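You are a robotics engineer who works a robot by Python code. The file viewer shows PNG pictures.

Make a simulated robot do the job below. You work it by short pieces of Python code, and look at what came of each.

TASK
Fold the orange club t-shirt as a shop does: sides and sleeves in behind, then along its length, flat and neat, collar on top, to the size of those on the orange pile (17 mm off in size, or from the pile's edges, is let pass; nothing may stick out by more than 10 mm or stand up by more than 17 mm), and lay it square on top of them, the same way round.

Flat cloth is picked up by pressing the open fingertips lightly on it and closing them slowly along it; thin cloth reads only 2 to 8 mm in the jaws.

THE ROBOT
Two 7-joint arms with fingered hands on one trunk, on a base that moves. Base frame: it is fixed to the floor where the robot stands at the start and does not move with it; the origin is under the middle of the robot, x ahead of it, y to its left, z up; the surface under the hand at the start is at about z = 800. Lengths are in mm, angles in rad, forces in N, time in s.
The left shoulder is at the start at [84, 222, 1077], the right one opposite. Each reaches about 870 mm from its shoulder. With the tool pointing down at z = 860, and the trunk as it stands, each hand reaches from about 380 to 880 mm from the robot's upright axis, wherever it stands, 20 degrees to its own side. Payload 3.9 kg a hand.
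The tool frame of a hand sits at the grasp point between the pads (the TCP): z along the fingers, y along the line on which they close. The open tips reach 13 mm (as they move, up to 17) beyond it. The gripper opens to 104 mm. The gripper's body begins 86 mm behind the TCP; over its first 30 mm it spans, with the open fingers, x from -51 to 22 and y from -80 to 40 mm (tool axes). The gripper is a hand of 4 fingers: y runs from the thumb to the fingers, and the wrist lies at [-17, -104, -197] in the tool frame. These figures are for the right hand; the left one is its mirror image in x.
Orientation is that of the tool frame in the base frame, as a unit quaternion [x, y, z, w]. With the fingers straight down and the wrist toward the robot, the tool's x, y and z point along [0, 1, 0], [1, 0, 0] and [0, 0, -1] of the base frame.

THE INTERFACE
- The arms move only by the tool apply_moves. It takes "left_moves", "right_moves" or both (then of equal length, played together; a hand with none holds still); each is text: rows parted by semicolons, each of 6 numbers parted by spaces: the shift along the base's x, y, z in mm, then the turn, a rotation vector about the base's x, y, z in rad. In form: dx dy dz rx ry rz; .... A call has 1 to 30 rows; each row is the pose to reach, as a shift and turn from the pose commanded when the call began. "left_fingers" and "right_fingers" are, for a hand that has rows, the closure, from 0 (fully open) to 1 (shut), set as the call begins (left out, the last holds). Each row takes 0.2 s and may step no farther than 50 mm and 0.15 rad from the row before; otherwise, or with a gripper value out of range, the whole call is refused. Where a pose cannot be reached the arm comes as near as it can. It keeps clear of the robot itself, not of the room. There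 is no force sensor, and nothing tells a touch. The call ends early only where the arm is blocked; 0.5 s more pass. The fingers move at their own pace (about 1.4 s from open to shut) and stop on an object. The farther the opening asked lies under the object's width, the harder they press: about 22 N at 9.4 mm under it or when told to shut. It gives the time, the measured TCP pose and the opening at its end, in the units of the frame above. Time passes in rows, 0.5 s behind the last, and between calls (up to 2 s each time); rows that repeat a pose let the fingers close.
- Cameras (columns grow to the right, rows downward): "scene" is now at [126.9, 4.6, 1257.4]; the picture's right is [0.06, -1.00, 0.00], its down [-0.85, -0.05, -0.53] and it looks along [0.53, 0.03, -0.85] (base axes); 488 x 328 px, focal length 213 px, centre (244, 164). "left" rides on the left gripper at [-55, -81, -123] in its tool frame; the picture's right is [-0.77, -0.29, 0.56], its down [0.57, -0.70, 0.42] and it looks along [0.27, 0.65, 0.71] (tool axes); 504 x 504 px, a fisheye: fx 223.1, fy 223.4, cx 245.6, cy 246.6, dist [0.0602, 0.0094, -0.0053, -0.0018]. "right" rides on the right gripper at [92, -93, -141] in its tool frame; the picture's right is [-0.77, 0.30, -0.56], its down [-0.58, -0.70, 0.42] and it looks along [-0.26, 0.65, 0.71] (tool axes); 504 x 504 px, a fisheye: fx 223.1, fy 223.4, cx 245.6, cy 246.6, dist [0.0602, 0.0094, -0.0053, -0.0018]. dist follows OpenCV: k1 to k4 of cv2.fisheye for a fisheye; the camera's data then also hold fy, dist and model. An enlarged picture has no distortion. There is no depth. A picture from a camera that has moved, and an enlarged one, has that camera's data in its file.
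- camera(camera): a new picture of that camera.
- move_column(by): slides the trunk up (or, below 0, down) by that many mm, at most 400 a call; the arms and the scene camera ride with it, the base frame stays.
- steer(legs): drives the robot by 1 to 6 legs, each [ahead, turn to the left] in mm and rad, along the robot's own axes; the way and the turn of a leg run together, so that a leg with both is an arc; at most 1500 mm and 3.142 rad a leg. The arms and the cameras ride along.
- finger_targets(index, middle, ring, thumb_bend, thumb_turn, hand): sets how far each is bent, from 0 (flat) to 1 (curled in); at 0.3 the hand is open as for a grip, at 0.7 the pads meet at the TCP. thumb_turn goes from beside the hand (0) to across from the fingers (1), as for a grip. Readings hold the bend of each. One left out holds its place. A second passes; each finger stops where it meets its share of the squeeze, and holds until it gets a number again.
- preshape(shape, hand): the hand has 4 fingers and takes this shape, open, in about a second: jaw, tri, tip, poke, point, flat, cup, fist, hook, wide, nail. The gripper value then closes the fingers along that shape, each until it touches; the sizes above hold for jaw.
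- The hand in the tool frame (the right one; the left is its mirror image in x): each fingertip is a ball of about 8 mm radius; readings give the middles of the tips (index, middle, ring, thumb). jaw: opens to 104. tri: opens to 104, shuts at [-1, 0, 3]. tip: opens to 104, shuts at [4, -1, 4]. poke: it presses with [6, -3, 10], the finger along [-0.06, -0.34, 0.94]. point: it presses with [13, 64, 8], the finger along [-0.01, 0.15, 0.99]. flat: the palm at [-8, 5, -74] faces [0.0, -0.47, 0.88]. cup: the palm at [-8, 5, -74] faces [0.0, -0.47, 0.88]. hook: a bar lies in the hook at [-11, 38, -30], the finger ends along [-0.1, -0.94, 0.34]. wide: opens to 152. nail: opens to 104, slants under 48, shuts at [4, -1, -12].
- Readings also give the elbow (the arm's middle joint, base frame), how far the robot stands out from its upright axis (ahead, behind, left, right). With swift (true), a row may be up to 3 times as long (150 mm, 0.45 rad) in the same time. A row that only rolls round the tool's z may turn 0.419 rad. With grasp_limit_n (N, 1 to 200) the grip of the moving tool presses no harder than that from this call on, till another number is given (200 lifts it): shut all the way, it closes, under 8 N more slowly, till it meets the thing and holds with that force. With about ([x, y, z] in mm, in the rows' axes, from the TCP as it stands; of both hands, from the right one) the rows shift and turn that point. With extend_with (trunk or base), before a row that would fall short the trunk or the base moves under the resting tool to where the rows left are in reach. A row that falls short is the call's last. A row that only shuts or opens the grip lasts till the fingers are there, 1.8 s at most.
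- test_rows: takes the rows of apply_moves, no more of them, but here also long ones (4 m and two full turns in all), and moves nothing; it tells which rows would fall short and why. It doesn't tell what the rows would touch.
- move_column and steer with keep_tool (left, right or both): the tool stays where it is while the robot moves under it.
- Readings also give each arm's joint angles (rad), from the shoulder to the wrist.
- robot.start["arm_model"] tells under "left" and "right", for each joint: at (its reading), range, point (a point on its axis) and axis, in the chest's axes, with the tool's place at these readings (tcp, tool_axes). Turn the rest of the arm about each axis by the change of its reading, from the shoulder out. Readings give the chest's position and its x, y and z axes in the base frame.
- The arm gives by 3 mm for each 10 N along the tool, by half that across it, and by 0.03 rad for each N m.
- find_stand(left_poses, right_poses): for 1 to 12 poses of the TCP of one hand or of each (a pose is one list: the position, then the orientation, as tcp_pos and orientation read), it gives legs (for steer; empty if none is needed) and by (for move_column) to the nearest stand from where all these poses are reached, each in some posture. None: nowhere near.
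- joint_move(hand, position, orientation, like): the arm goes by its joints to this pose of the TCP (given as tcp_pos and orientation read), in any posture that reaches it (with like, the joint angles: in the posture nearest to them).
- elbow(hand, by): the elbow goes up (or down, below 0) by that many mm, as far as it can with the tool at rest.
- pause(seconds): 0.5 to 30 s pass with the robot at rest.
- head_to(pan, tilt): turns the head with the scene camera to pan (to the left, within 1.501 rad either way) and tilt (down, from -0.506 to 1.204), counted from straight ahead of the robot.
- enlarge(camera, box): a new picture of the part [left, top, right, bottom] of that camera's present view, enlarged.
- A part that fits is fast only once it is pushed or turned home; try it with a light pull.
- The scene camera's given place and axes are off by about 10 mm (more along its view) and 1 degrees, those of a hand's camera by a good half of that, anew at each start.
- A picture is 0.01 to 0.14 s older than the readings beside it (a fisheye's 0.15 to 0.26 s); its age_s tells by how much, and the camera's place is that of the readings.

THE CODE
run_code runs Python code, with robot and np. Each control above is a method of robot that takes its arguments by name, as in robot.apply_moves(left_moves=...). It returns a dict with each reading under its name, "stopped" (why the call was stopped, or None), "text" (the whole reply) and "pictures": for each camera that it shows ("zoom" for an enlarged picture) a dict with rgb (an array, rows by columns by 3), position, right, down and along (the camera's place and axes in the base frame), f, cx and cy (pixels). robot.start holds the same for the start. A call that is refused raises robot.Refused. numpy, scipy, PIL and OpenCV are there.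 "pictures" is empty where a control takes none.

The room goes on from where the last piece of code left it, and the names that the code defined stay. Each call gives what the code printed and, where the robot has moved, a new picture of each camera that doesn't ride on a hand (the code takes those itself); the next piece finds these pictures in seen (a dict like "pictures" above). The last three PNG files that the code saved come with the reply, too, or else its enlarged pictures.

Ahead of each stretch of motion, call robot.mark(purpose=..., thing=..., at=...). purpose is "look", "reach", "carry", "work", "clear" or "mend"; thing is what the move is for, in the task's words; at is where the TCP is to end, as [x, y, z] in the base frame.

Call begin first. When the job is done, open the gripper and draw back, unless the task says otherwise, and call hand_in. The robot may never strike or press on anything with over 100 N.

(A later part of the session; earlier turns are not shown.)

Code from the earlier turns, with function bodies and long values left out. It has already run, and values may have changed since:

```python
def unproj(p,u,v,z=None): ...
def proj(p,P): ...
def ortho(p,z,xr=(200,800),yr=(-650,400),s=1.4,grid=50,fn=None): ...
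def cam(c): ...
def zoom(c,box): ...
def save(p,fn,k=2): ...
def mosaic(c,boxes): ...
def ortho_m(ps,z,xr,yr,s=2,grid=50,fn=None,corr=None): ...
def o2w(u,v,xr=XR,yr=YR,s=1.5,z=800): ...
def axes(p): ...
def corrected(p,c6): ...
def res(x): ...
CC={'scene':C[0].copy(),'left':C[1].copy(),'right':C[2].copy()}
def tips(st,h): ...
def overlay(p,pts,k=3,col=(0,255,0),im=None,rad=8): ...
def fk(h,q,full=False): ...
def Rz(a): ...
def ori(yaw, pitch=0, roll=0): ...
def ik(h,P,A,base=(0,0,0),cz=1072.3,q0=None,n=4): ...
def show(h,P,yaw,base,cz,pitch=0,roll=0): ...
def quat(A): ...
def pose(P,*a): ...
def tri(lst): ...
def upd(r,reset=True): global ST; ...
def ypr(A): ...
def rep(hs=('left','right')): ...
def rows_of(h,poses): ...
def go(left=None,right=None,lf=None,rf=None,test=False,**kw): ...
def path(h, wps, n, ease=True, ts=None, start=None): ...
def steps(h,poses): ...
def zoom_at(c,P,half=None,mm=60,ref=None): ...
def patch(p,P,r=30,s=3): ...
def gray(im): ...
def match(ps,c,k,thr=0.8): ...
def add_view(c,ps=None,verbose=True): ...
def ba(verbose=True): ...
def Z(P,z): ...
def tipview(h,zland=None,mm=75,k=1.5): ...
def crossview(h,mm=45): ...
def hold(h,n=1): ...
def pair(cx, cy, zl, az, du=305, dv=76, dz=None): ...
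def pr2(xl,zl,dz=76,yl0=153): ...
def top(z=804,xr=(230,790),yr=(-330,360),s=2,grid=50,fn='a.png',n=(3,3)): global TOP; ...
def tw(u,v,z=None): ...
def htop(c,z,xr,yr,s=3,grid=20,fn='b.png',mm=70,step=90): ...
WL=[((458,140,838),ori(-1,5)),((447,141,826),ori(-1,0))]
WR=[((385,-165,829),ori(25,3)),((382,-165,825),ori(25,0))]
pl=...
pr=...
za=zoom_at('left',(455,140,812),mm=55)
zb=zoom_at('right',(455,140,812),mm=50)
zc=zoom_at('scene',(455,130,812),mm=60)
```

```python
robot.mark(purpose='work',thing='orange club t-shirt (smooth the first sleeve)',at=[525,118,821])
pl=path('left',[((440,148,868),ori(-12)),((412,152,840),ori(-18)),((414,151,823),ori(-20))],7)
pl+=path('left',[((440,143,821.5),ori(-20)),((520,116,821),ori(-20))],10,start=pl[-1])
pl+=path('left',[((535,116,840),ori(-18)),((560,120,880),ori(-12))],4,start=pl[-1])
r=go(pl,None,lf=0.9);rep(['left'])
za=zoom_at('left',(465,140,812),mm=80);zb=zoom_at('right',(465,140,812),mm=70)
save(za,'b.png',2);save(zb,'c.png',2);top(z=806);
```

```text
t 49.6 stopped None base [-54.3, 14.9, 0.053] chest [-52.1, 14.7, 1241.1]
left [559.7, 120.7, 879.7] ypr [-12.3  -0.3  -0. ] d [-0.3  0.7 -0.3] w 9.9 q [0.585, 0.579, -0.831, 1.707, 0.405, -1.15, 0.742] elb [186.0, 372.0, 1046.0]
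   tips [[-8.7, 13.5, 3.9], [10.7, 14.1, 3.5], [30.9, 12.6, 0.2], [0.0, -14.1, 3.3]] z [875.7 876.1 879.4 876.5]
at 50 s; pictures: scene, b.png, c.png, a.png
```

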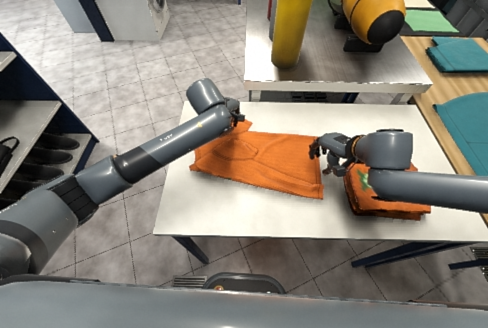

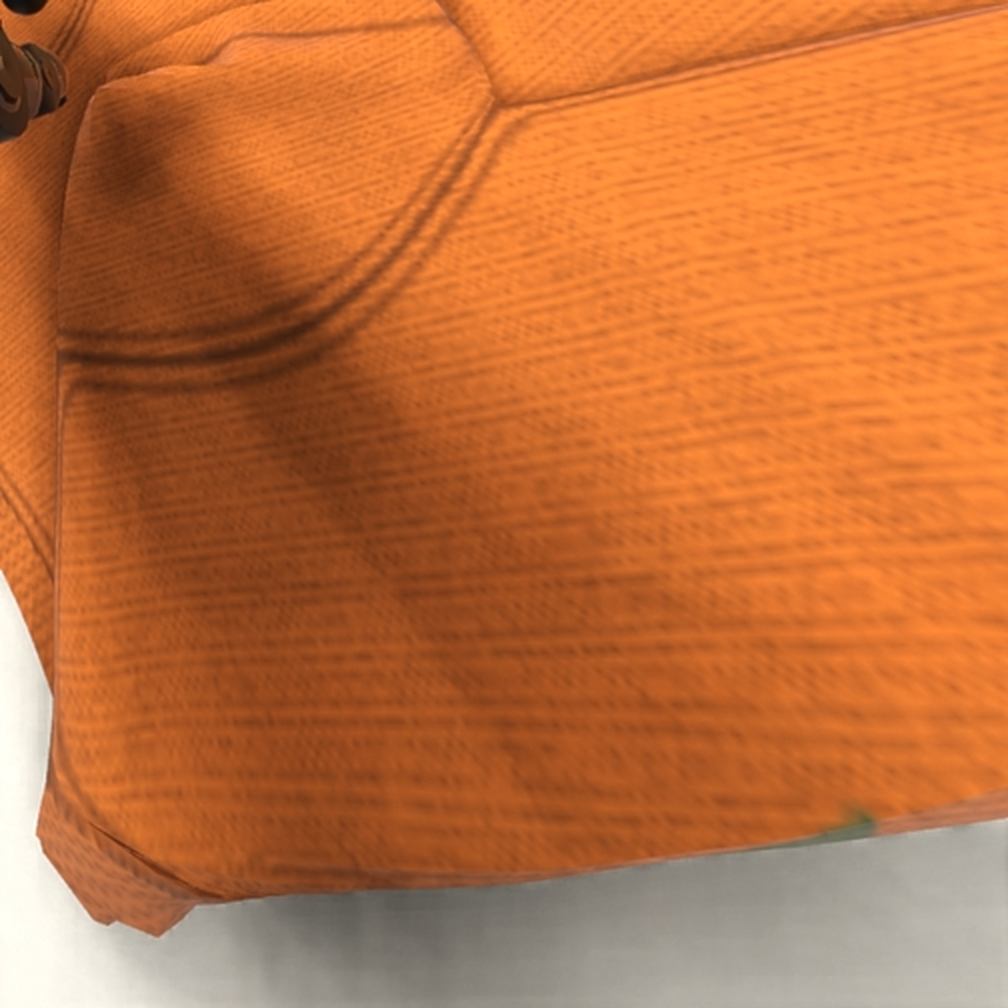

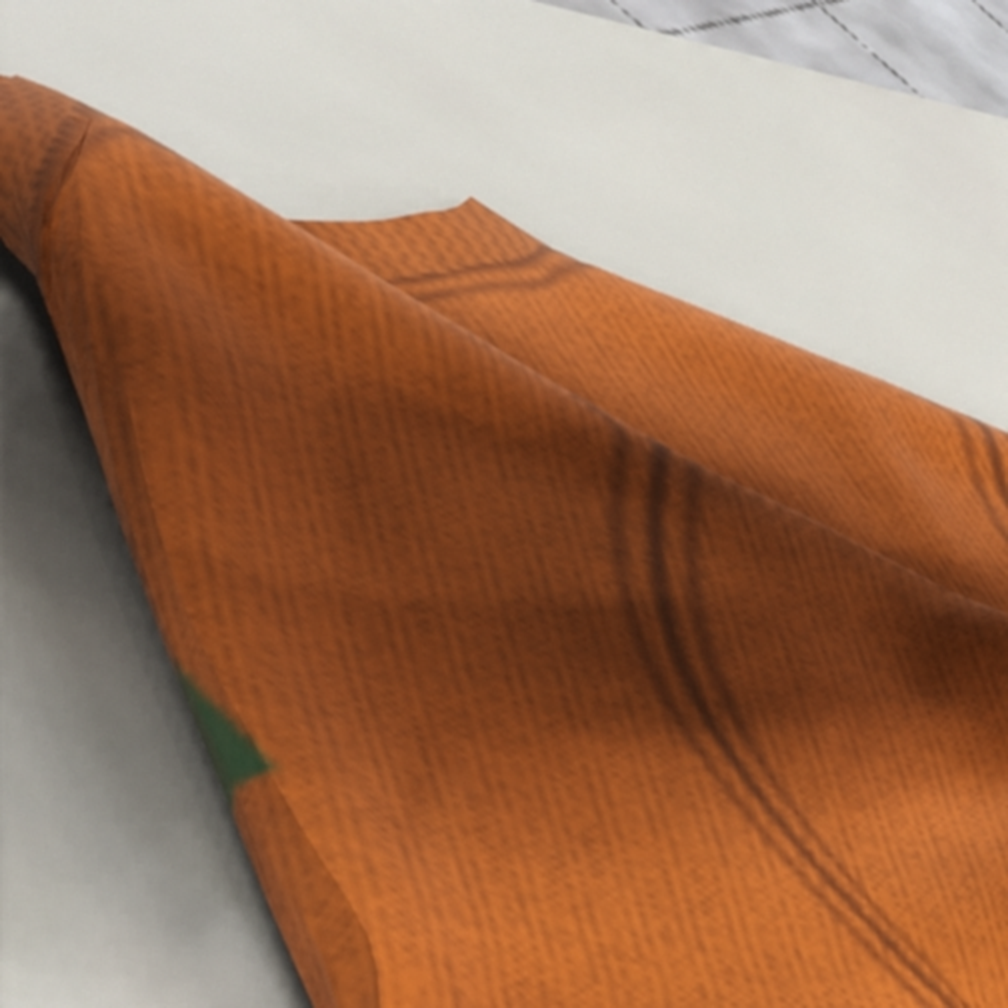

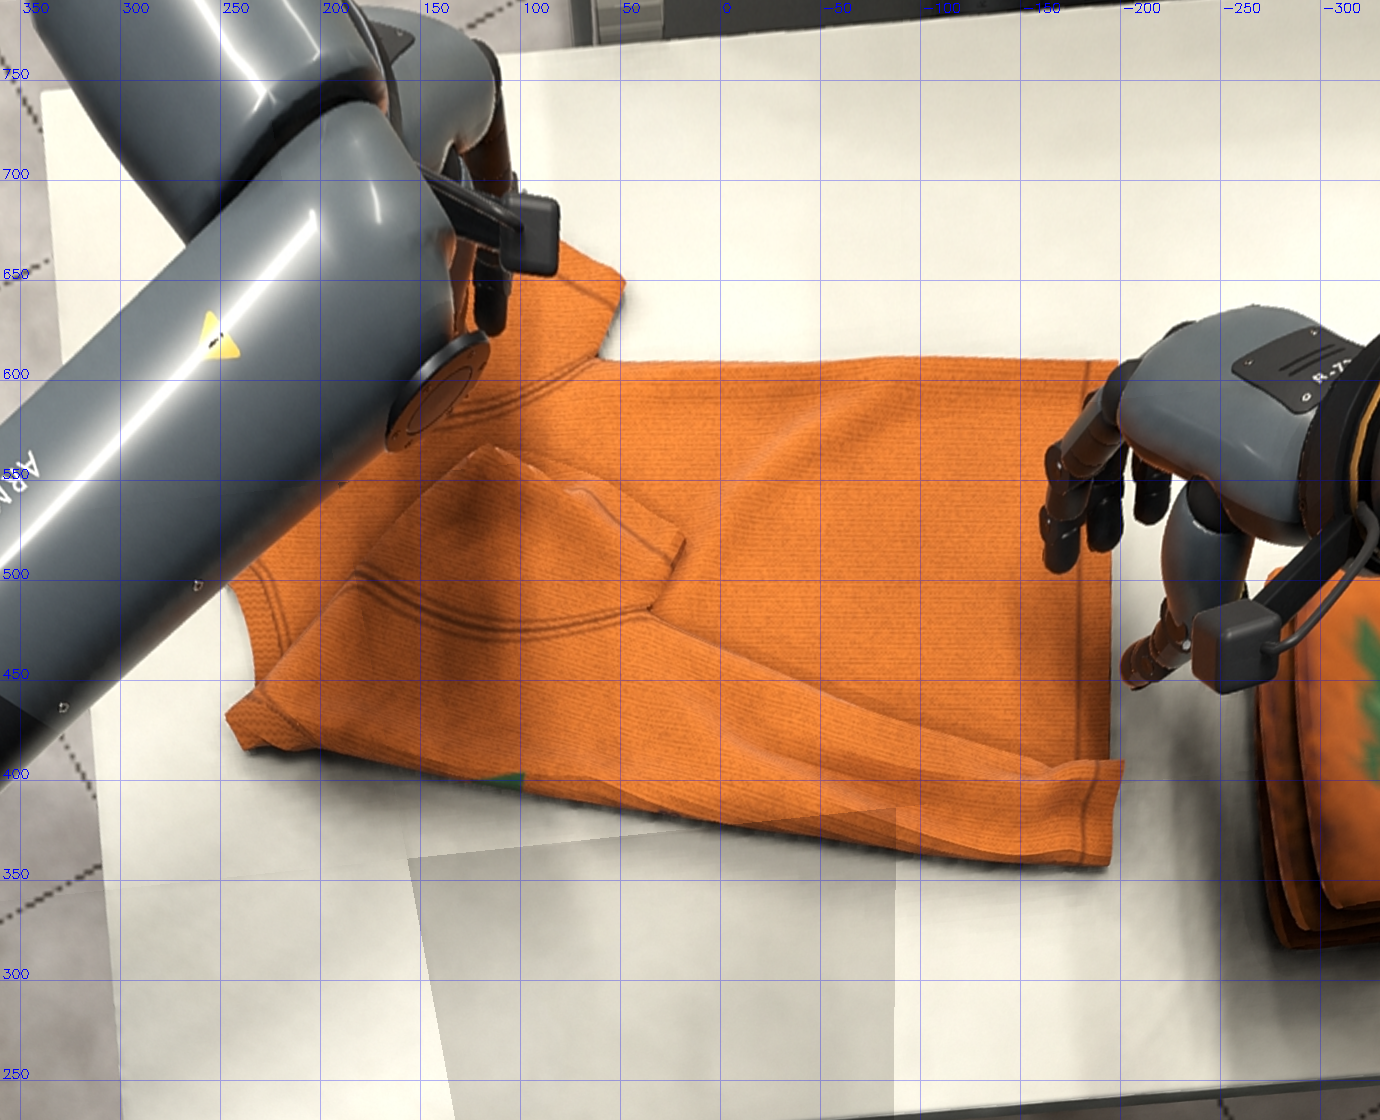

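```python
Ls,Rs=cam('left'),cam('right')
save(zoom_at('right',(490,110,812),mm=130),'a.png',2)
ortho_m([corrected(Ls,CC['left'])],810,(360,640),(-40,280),3.5,20,'b.png');
ortho_m([corrected(zoom_at('right',(490,110,812),mm=150),CC['right'])],810,(360,640),(-40,280),3.5,20,'c.png');
```

```text
at 50 s; pictures: a.png, b.png, c.png
```

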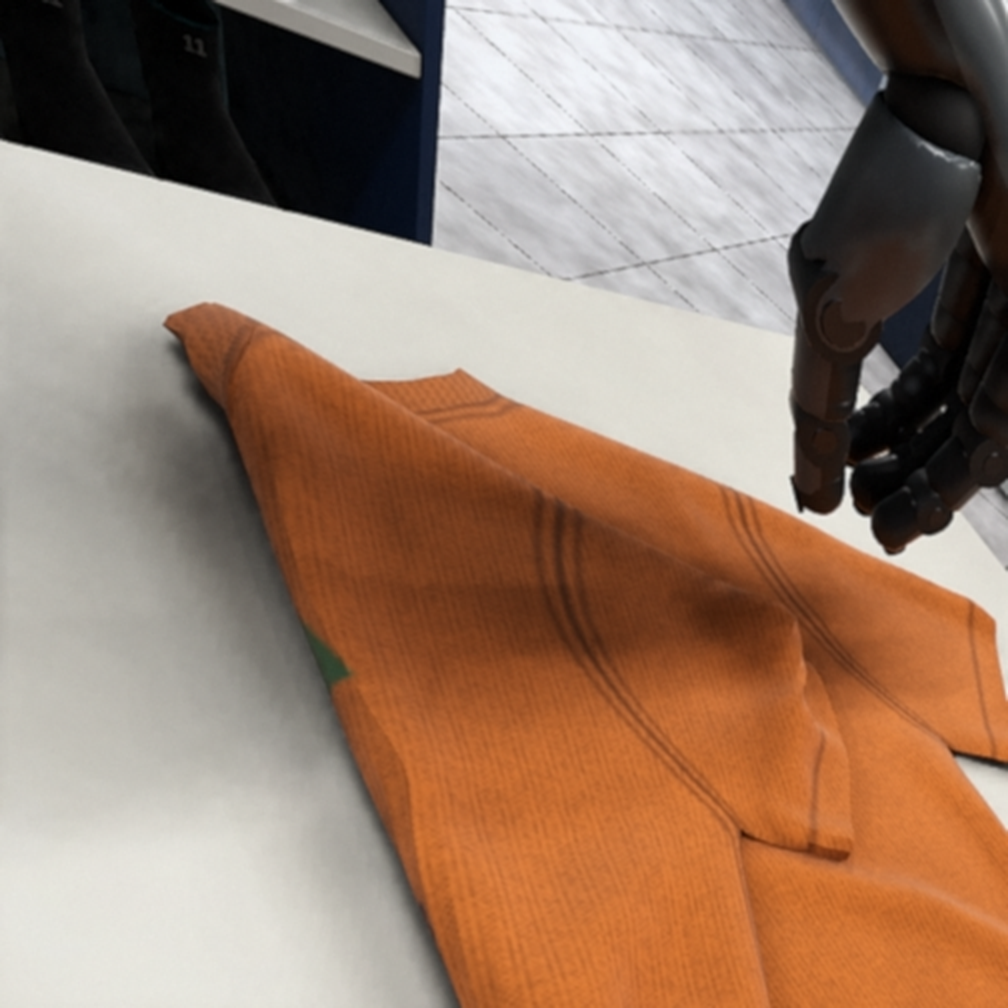

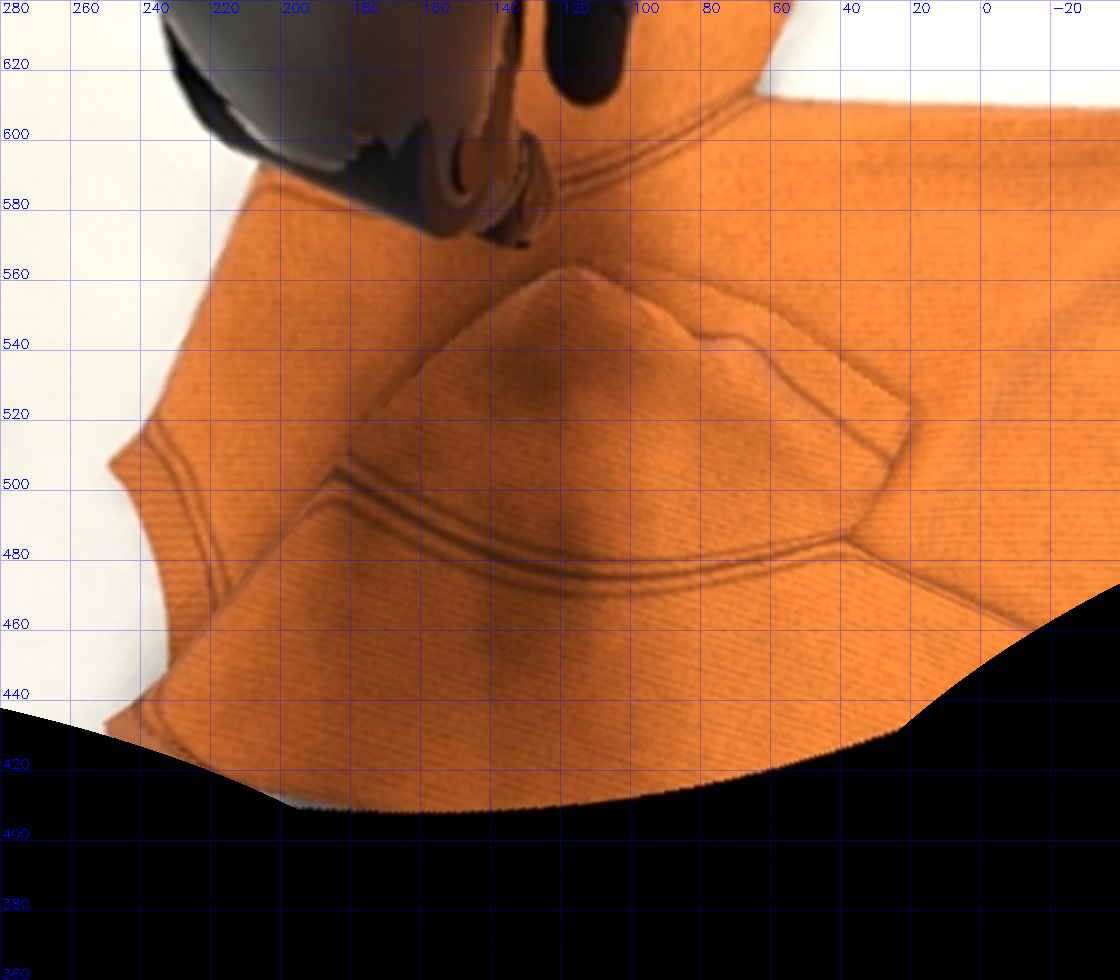

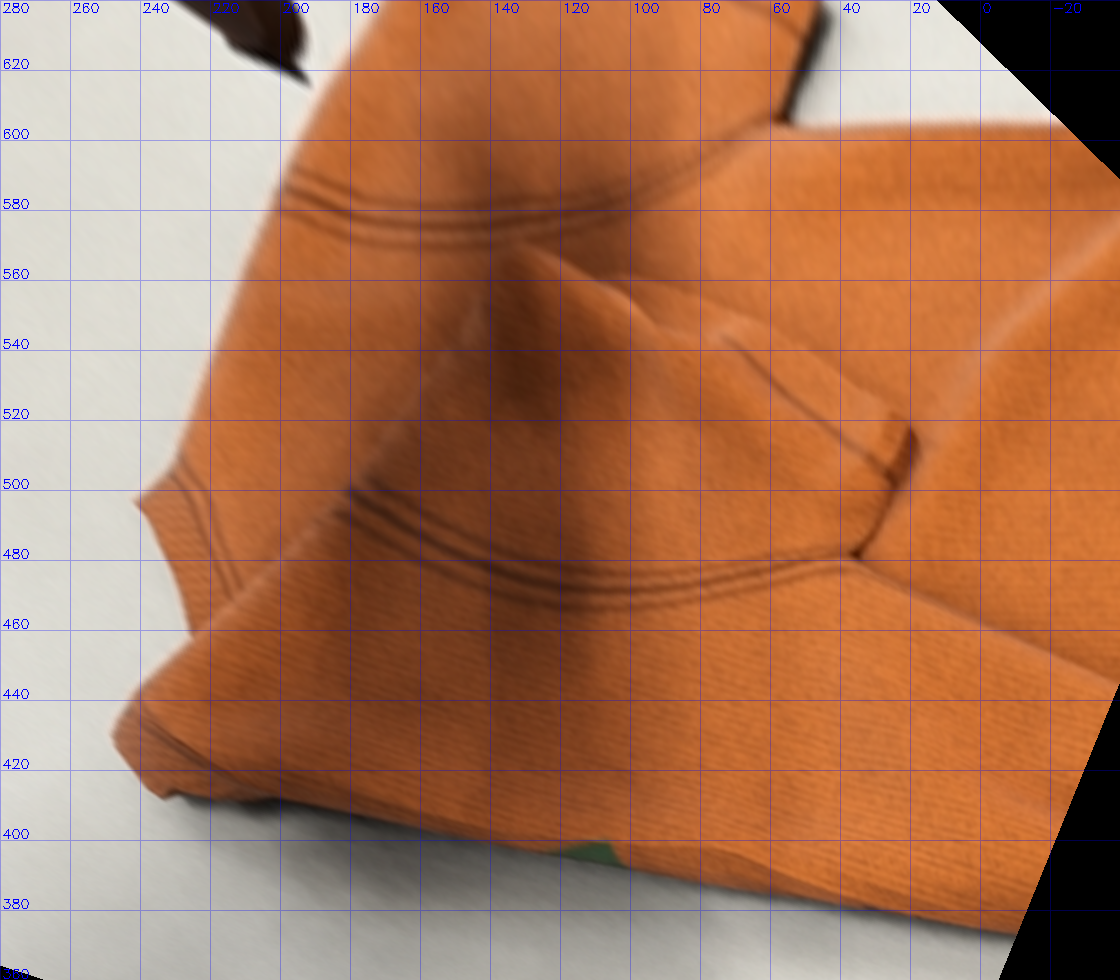

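```python
robot.mark(purpose='mend',thing='orange club t-shirt (draw the first side back to its fold line)',at=[403,126,820])
pl=path('left',[((500,108,865),ori(-75,1)),((481,105,838),ori(-100,1)),((481,105,820.5),ori(-100,1))],14,ts=[0,.6,.86,1])
pl+=path('left',[((441,116,820),ori(-92,1))],5,start=pl[-1])
print(steps('left',pl));t=go(pl,None,test=True)
if 'every row' in t['text']:
    r=go(pl,None,lf=0.2);rep(['left'])
    save(zoom_at('right',(460,110,812),mm=130),'b.png',2);top(z=806);save(cam('left'),'l.png')
```

```text
(np.float64(12.407870013482514), 0.15800024343113842)
every row is in reach
left fingertips at the last pose, as now bent (base frame): [[432.0, 104.0, 816.0], [451.0, 103.0, 816.0], [471.0, 102.0, 820.0], [441.0, 130.0, 817.0]]
Traceback (most recent call last):
  File "code31", line 7, in <module>
    r=go(pl,None,lf=0.2);rep(['left'])
  File "code8", line 29, in go
    r=robot.apply_moves(**a); upd(r,False)
Refused: row 3 steps farther than a row can; nothing moved
at 50 s; pictures: scene
```

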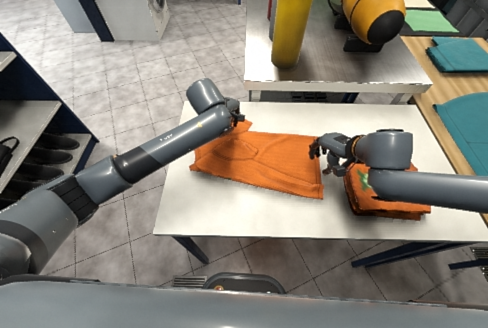

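```python
pl=path('left',[((500,108,865),ori(-75,1)),((481,105,838),ori(-100,1)),((481,105,820.5),ori(-100,1))],15,ts=[0,.6,.86,1])
pl+=path('left',[((441,116,820),ori(-92,1))],5,start=pl[-1])
print(steps('left',pl))
r=go(pl,None,lf=0.2);rep(['left'])
save(zoom_at('right',(460,110,812),mm=130),'b.png',2);top(z=806);save(cam('left'),'l.png')
```

```text
(np.float64(11.516045155846296), 0.14546054157152444)
t 53.9 stopped None base [-54.2, 14.9, 0.053] chest [-52.3, 14.9, 1241.1]
left [440.8, 115.8, 820.3] ypr [-92.3   1.    0.1] d [-0.2 -0.2  0.3] w 84.7 q [0.628, 0.808, -0.918, 1.738, 1.497, -1.045, -0.92] elb [179.9, 423.0, 1085.9]
   tips [[-11.3, 49.0, 4.9], [10.9, 48.4, 3.9], [34.2, 49.5, 1.3], [1.1, -51.0, 2.7]] z [816.3 817.3 820.  816.7]
at 54 s; pictures: scene, b.png, a.png, l.png
```

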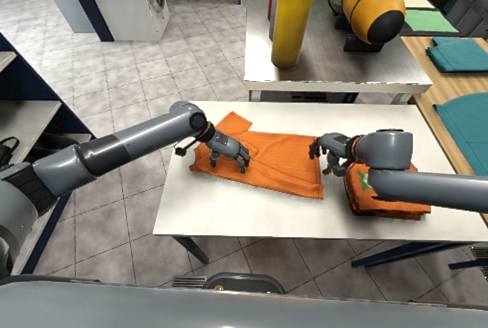

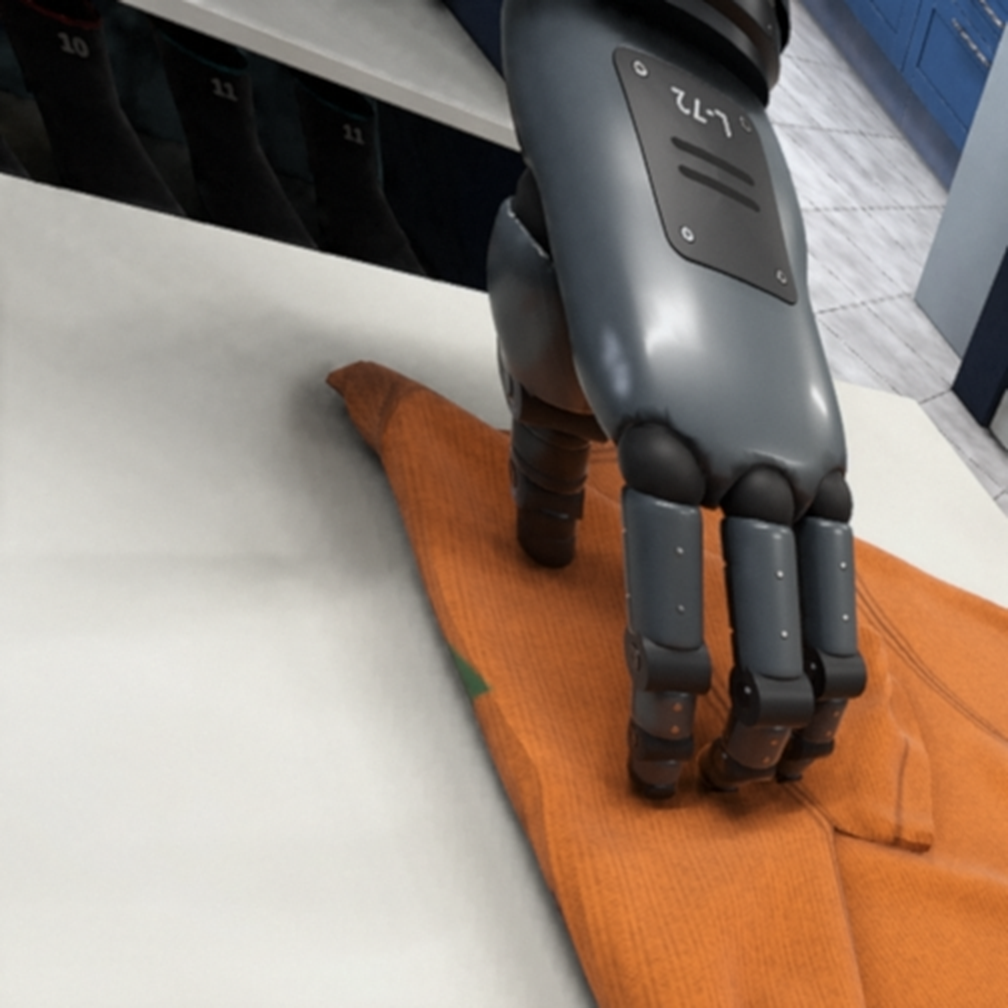

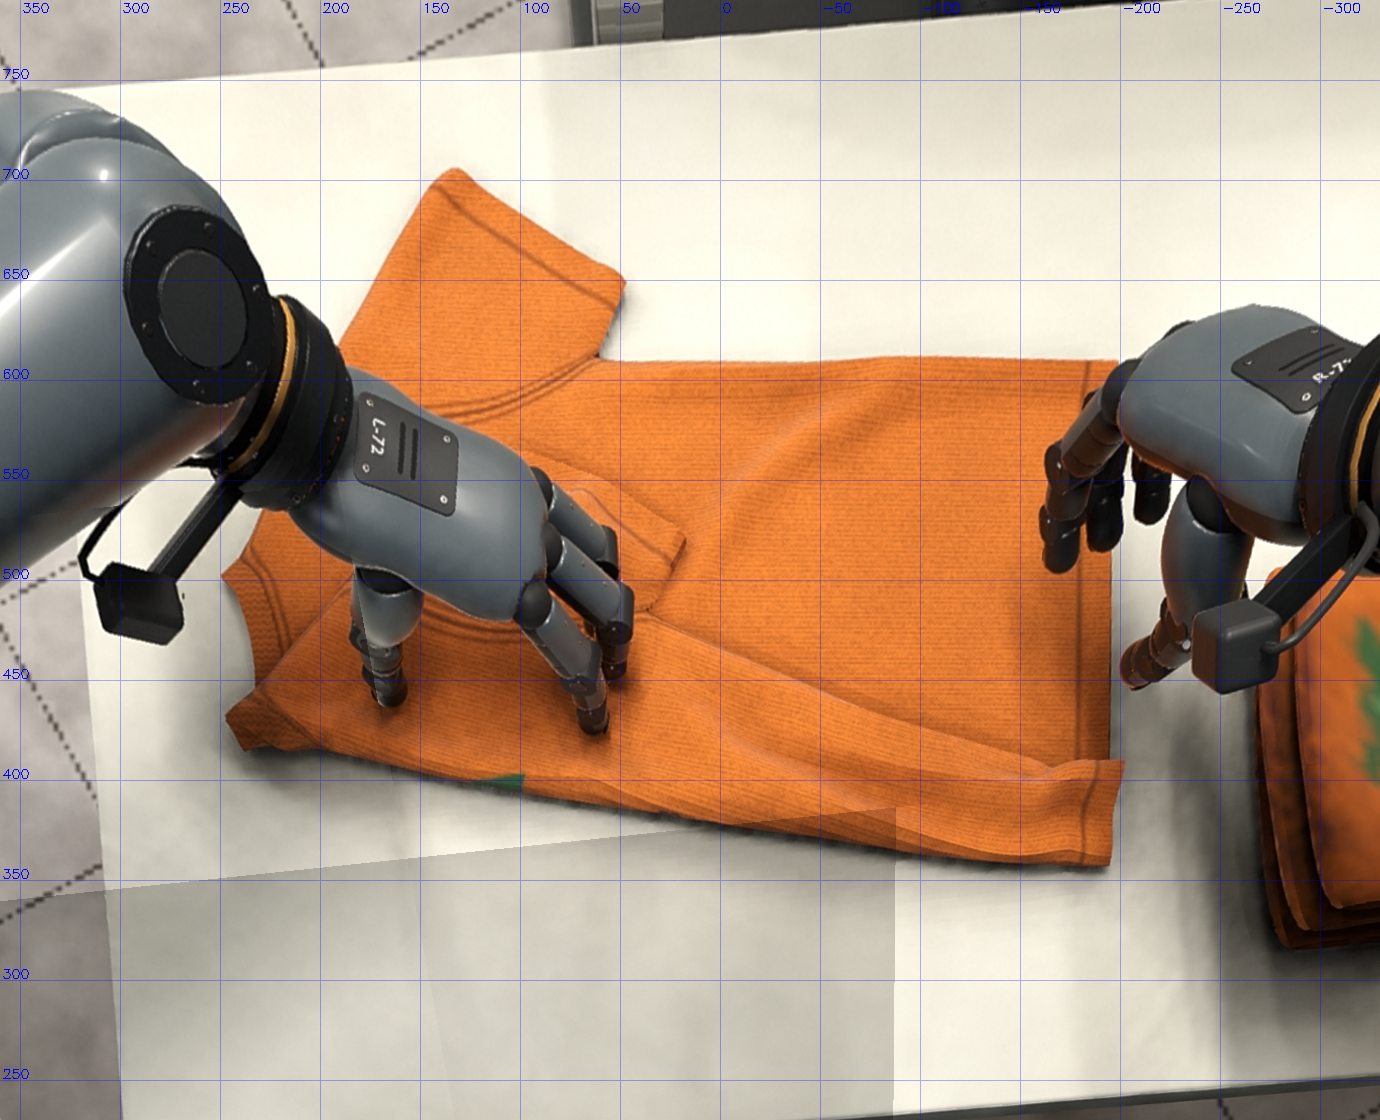

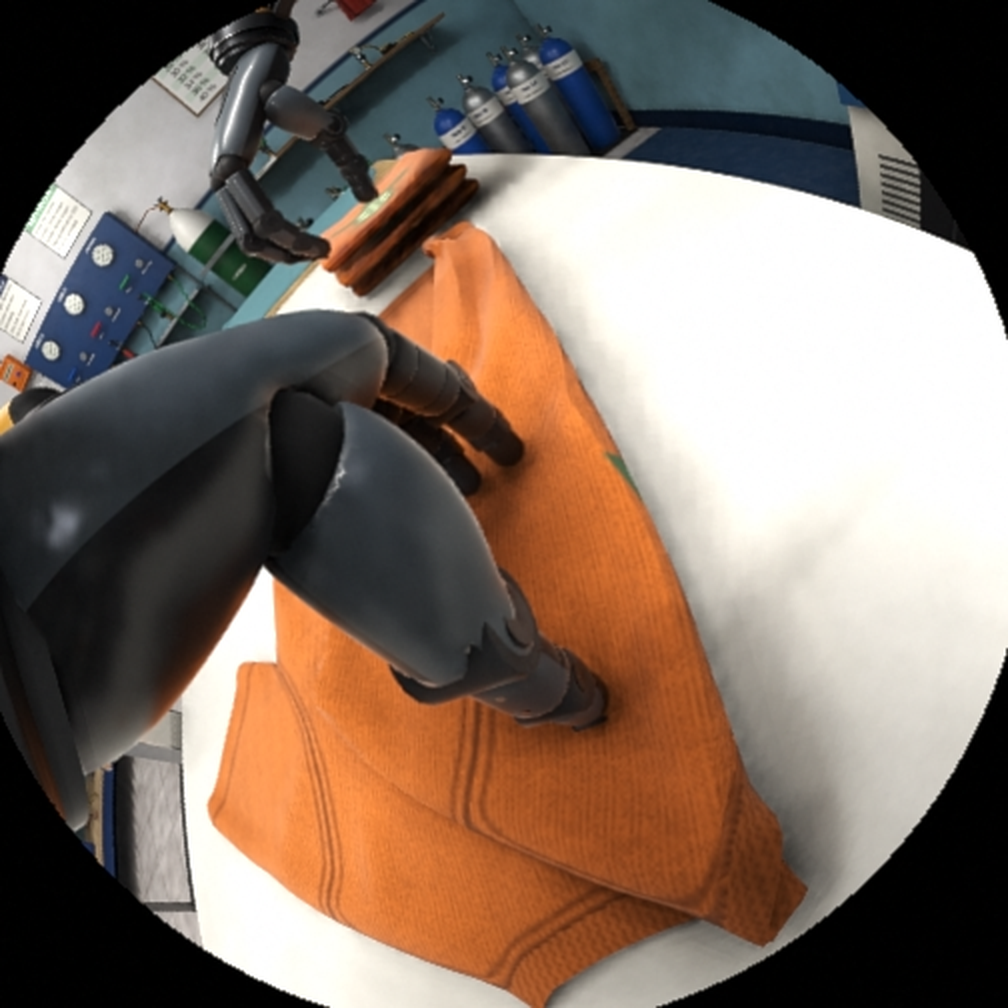

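```python
pl=path('left',[((462,110,826),ori(-96,1)),((481,105,823),ori(-100,1)),((481,105,817),ori(-100,1))],6,ts=[0,.35,.75,1])
pl+=path('left',[((458,111,817),ori(-95.5,1))],4,start=pl[-1])
r=go(pl,None);rep(['left'])
save(zoom_at('right',(460,110,812),mm=130),'b.png',2);top(z=806);save(cam('left'),'l.png')
```

```text
t 56.4 stopped None base [-54.2, 14.9, 0.053] chest [-52.1, 14.7, 1241.5]
left [458.3, 110.9, 816.9] ypr [-95.4   0.9  -0.1] d [ 0.3 -0.1 -0.1] w 79.8 q [0.689, 0.75, -0.935, 1.625, 1.548, -1.084, -1.011] elb [197.8, 407.0, 1088.0]
   tips [[-11.3, 49.0, 4.9], [10.9, 48.4, 3.9], [34.2, 49.5, 1.3], [-0.2, -50.2, 2.1]] z [812.8 813.8 816.4 814. ]
at 56 s; pictures: scene, b.png, a.png, l.png
```

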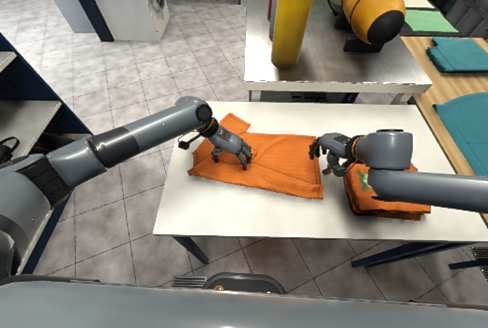

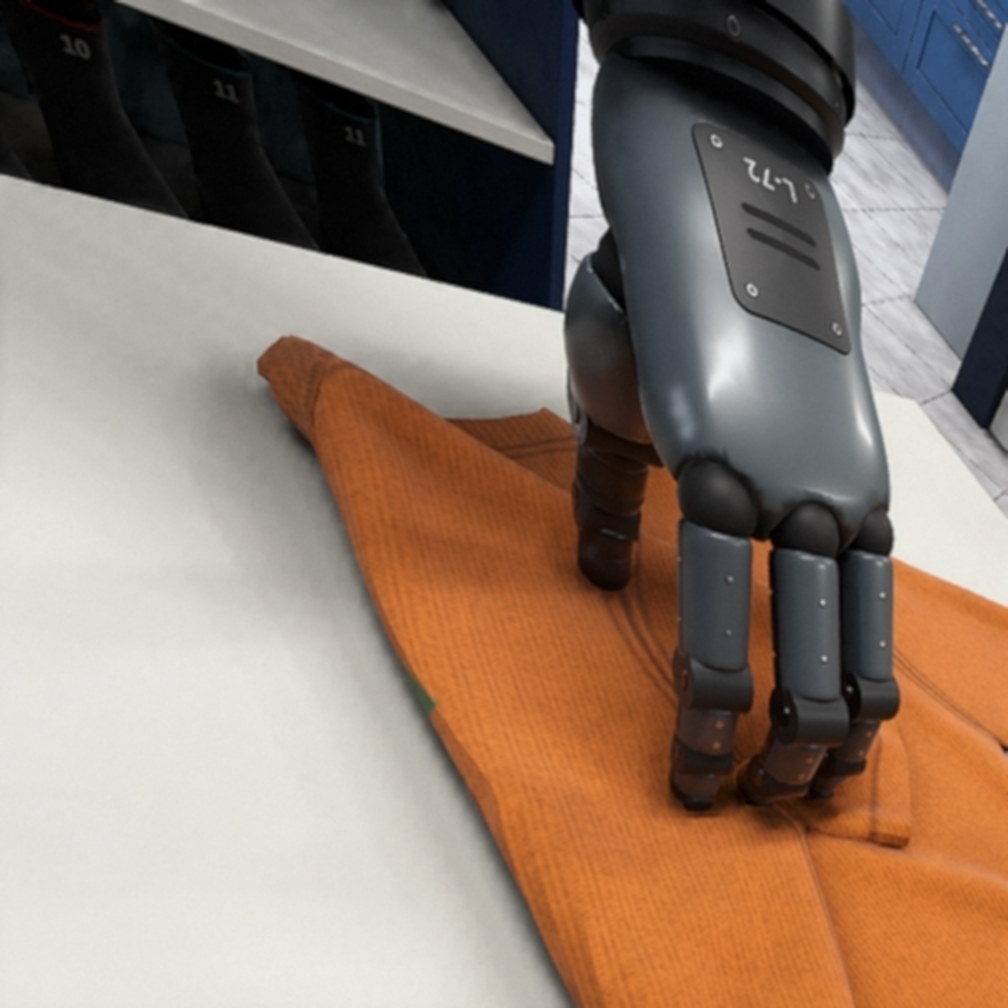

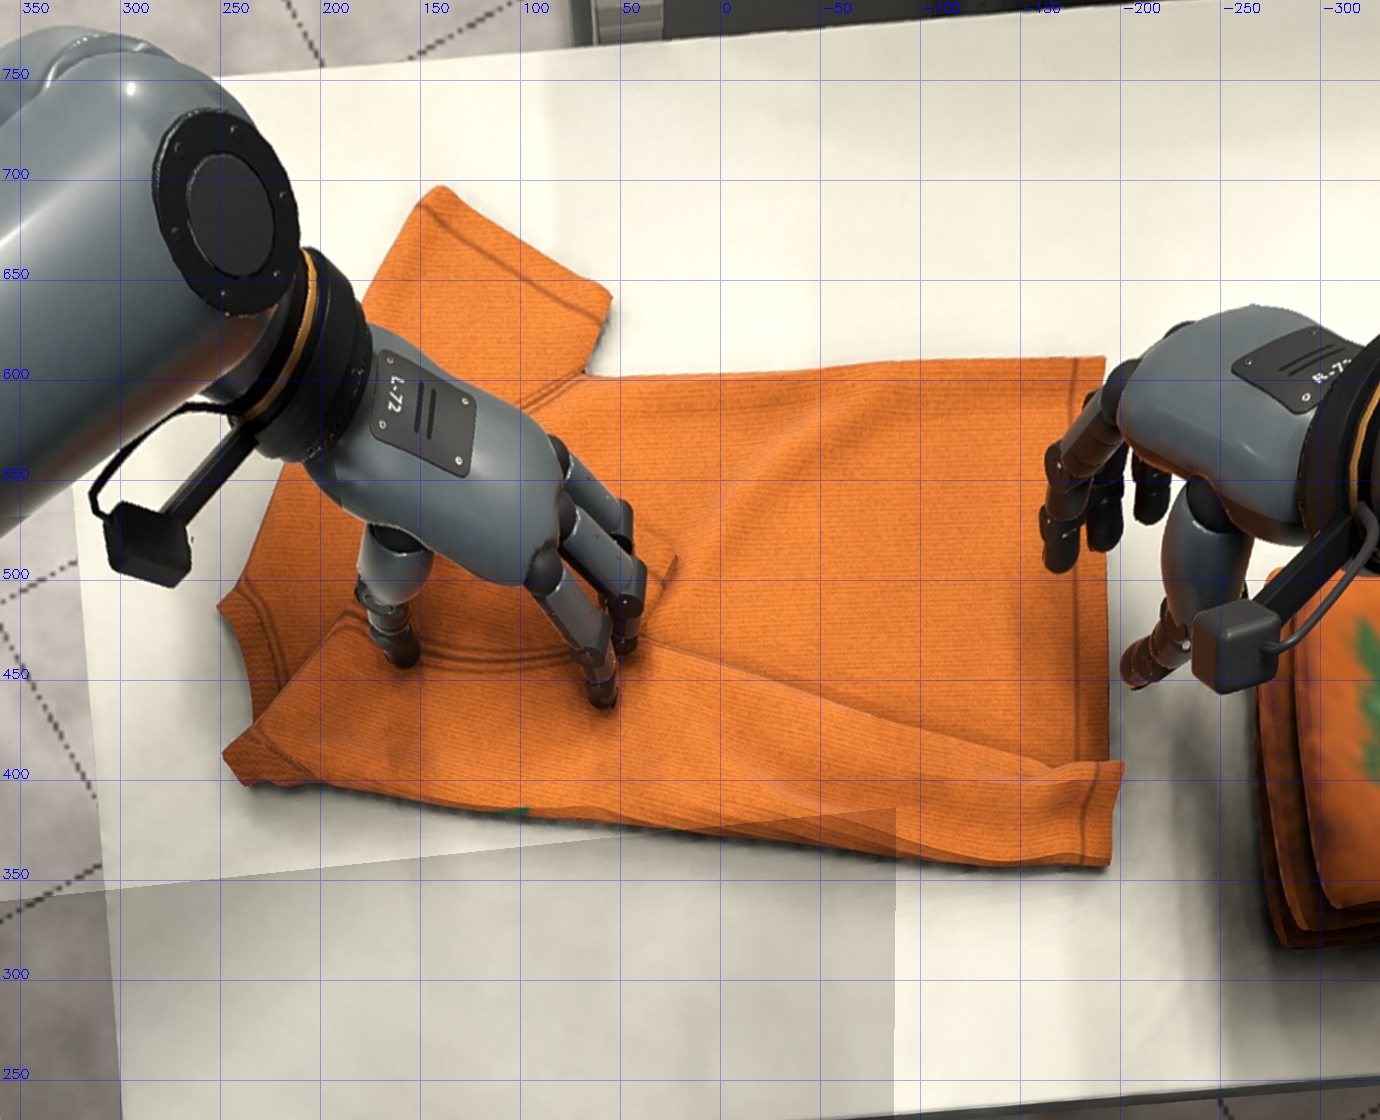

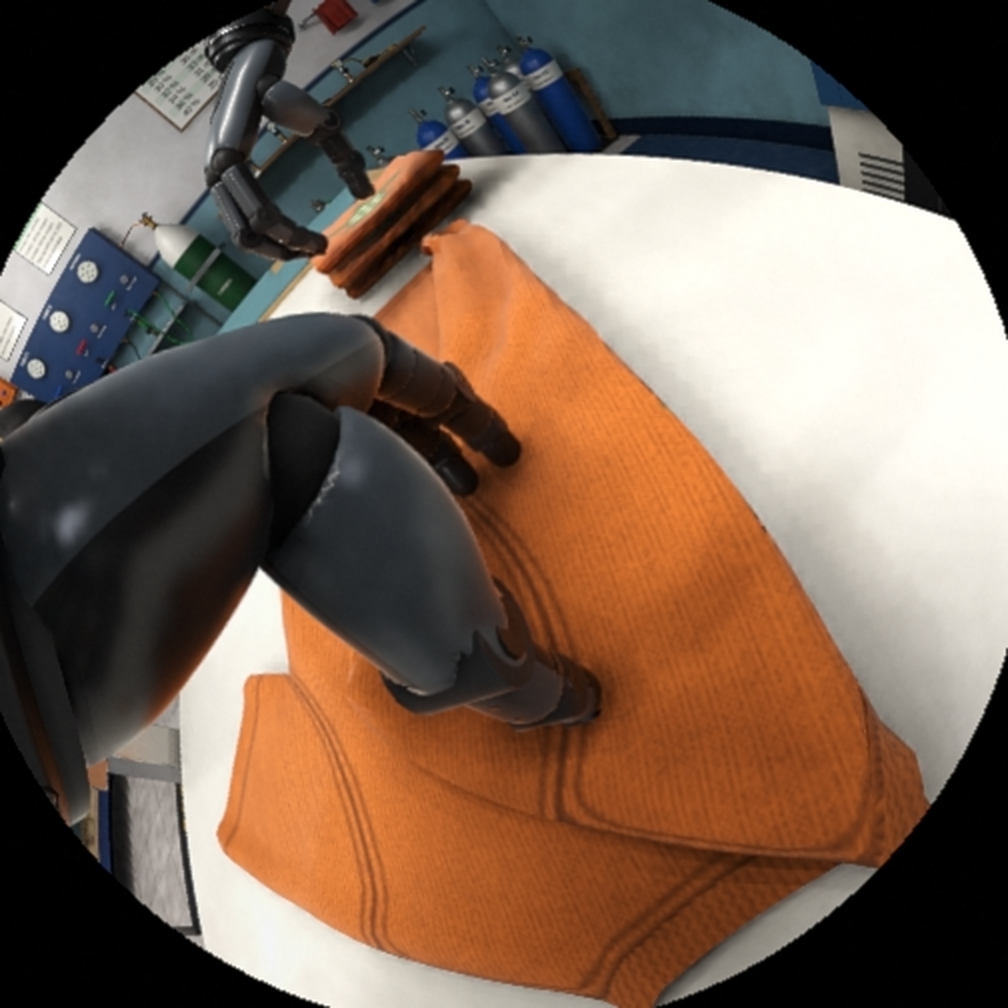

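```python
robot.mark(purpose='mend',thing='orange club t-shirt (hold the body down)',at=[588,60,813])
pr=path('right',[((545,-40,885),ori(60,1)),((588,58,845),ori(80,1)),((588,60,813),ori(80,1))],12,ts=[0,.5,.83,1])
print(steps('right',pr));t=go(None,pr,test=True)
if 'every row' in t['text']:
    r=go(None,pr,rf=0.2);rep()
    robot.mark(purpose='mend',thing='orange club t-shirt (draw the first side back to its fold line)',at=[383,129,817])
    pl=path('left',[((418,121,817),ori(-88,1))],6)
    r=go(pl,None);rep(['left'])
    top(z=806);save(cam('left'),'l.png');save(cam('right'),'r.png')
```

```text
(np.float64(44.07058767239402), 0.12731390024687708)
every row is in reach
right fingertips at the last pose, as now bent (base frame): [[583.0, 90.0, 810.0], [603.0, 87.0, 810.0], [624.0, 83.0, 814.0], [582.0, 31.0, 811.0]]
t 59.3 stopped None base [-54.3, 14.9, 0.053] chest [-52.3, 14.7, 1241.5]
left [458.0, 111.3, 817.2] ypr [-95.4   0.9  -0.1] d [0.  0.3 0.2] w 83.2 q [0.691, 0.75, -0.935, 1.627, 1.55, -1.086, -1.012] elb [197.8, 407.0, 1088.0]
   tips [[-11.3, 49.0, 4.9], [10.9, 48.4, 3.9], [34.2, 49.5, 1.3], [0.0, -50.1, 2.9]] z [813.1 814.1 816.7 813.5]
right [586.9, 60.3, 814.1] ypr [80.   1.   0.1] d [-1.1  0.3  1.1] w 80.9 q [1.22, 0.44, -1.473, 0.997, 1.991, -0.679, -0.869] elb [323.1, -225.0, 1164.9]
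   tips [[10.8, 49.3, 4.5], [-10.4, 49.0, 3.6], [-34.0, 49.3, 0.1], [-0.7, -49.4, 2.1]] z [810.5 811.4 814.8 811.1]
t 60.7 stopped None base [-54.2, 14.9, 0.053] chest [-52.2, 15.0, 1241.5]
left [417.8, 121.7, 817.6] ypr [-88.1   0.8   0.1] d [-0.2  0.7  0.6] w 82.9 q [0.56, 0.88, -0.929, 1.861, 1.426, -0.974, -0.805] elb [159.1, 441.0, 1087.9]
   tips [[-11.3, 49.0, 4.9], [10.9, 48.4, 3.9], [34.2, 49.5, 1.3], [0.0, -50.1, 2.9]] z [813.4 814.4 817.1 814. ]
at 61 s; pictures: scene, a.png, l.png, r.png
```

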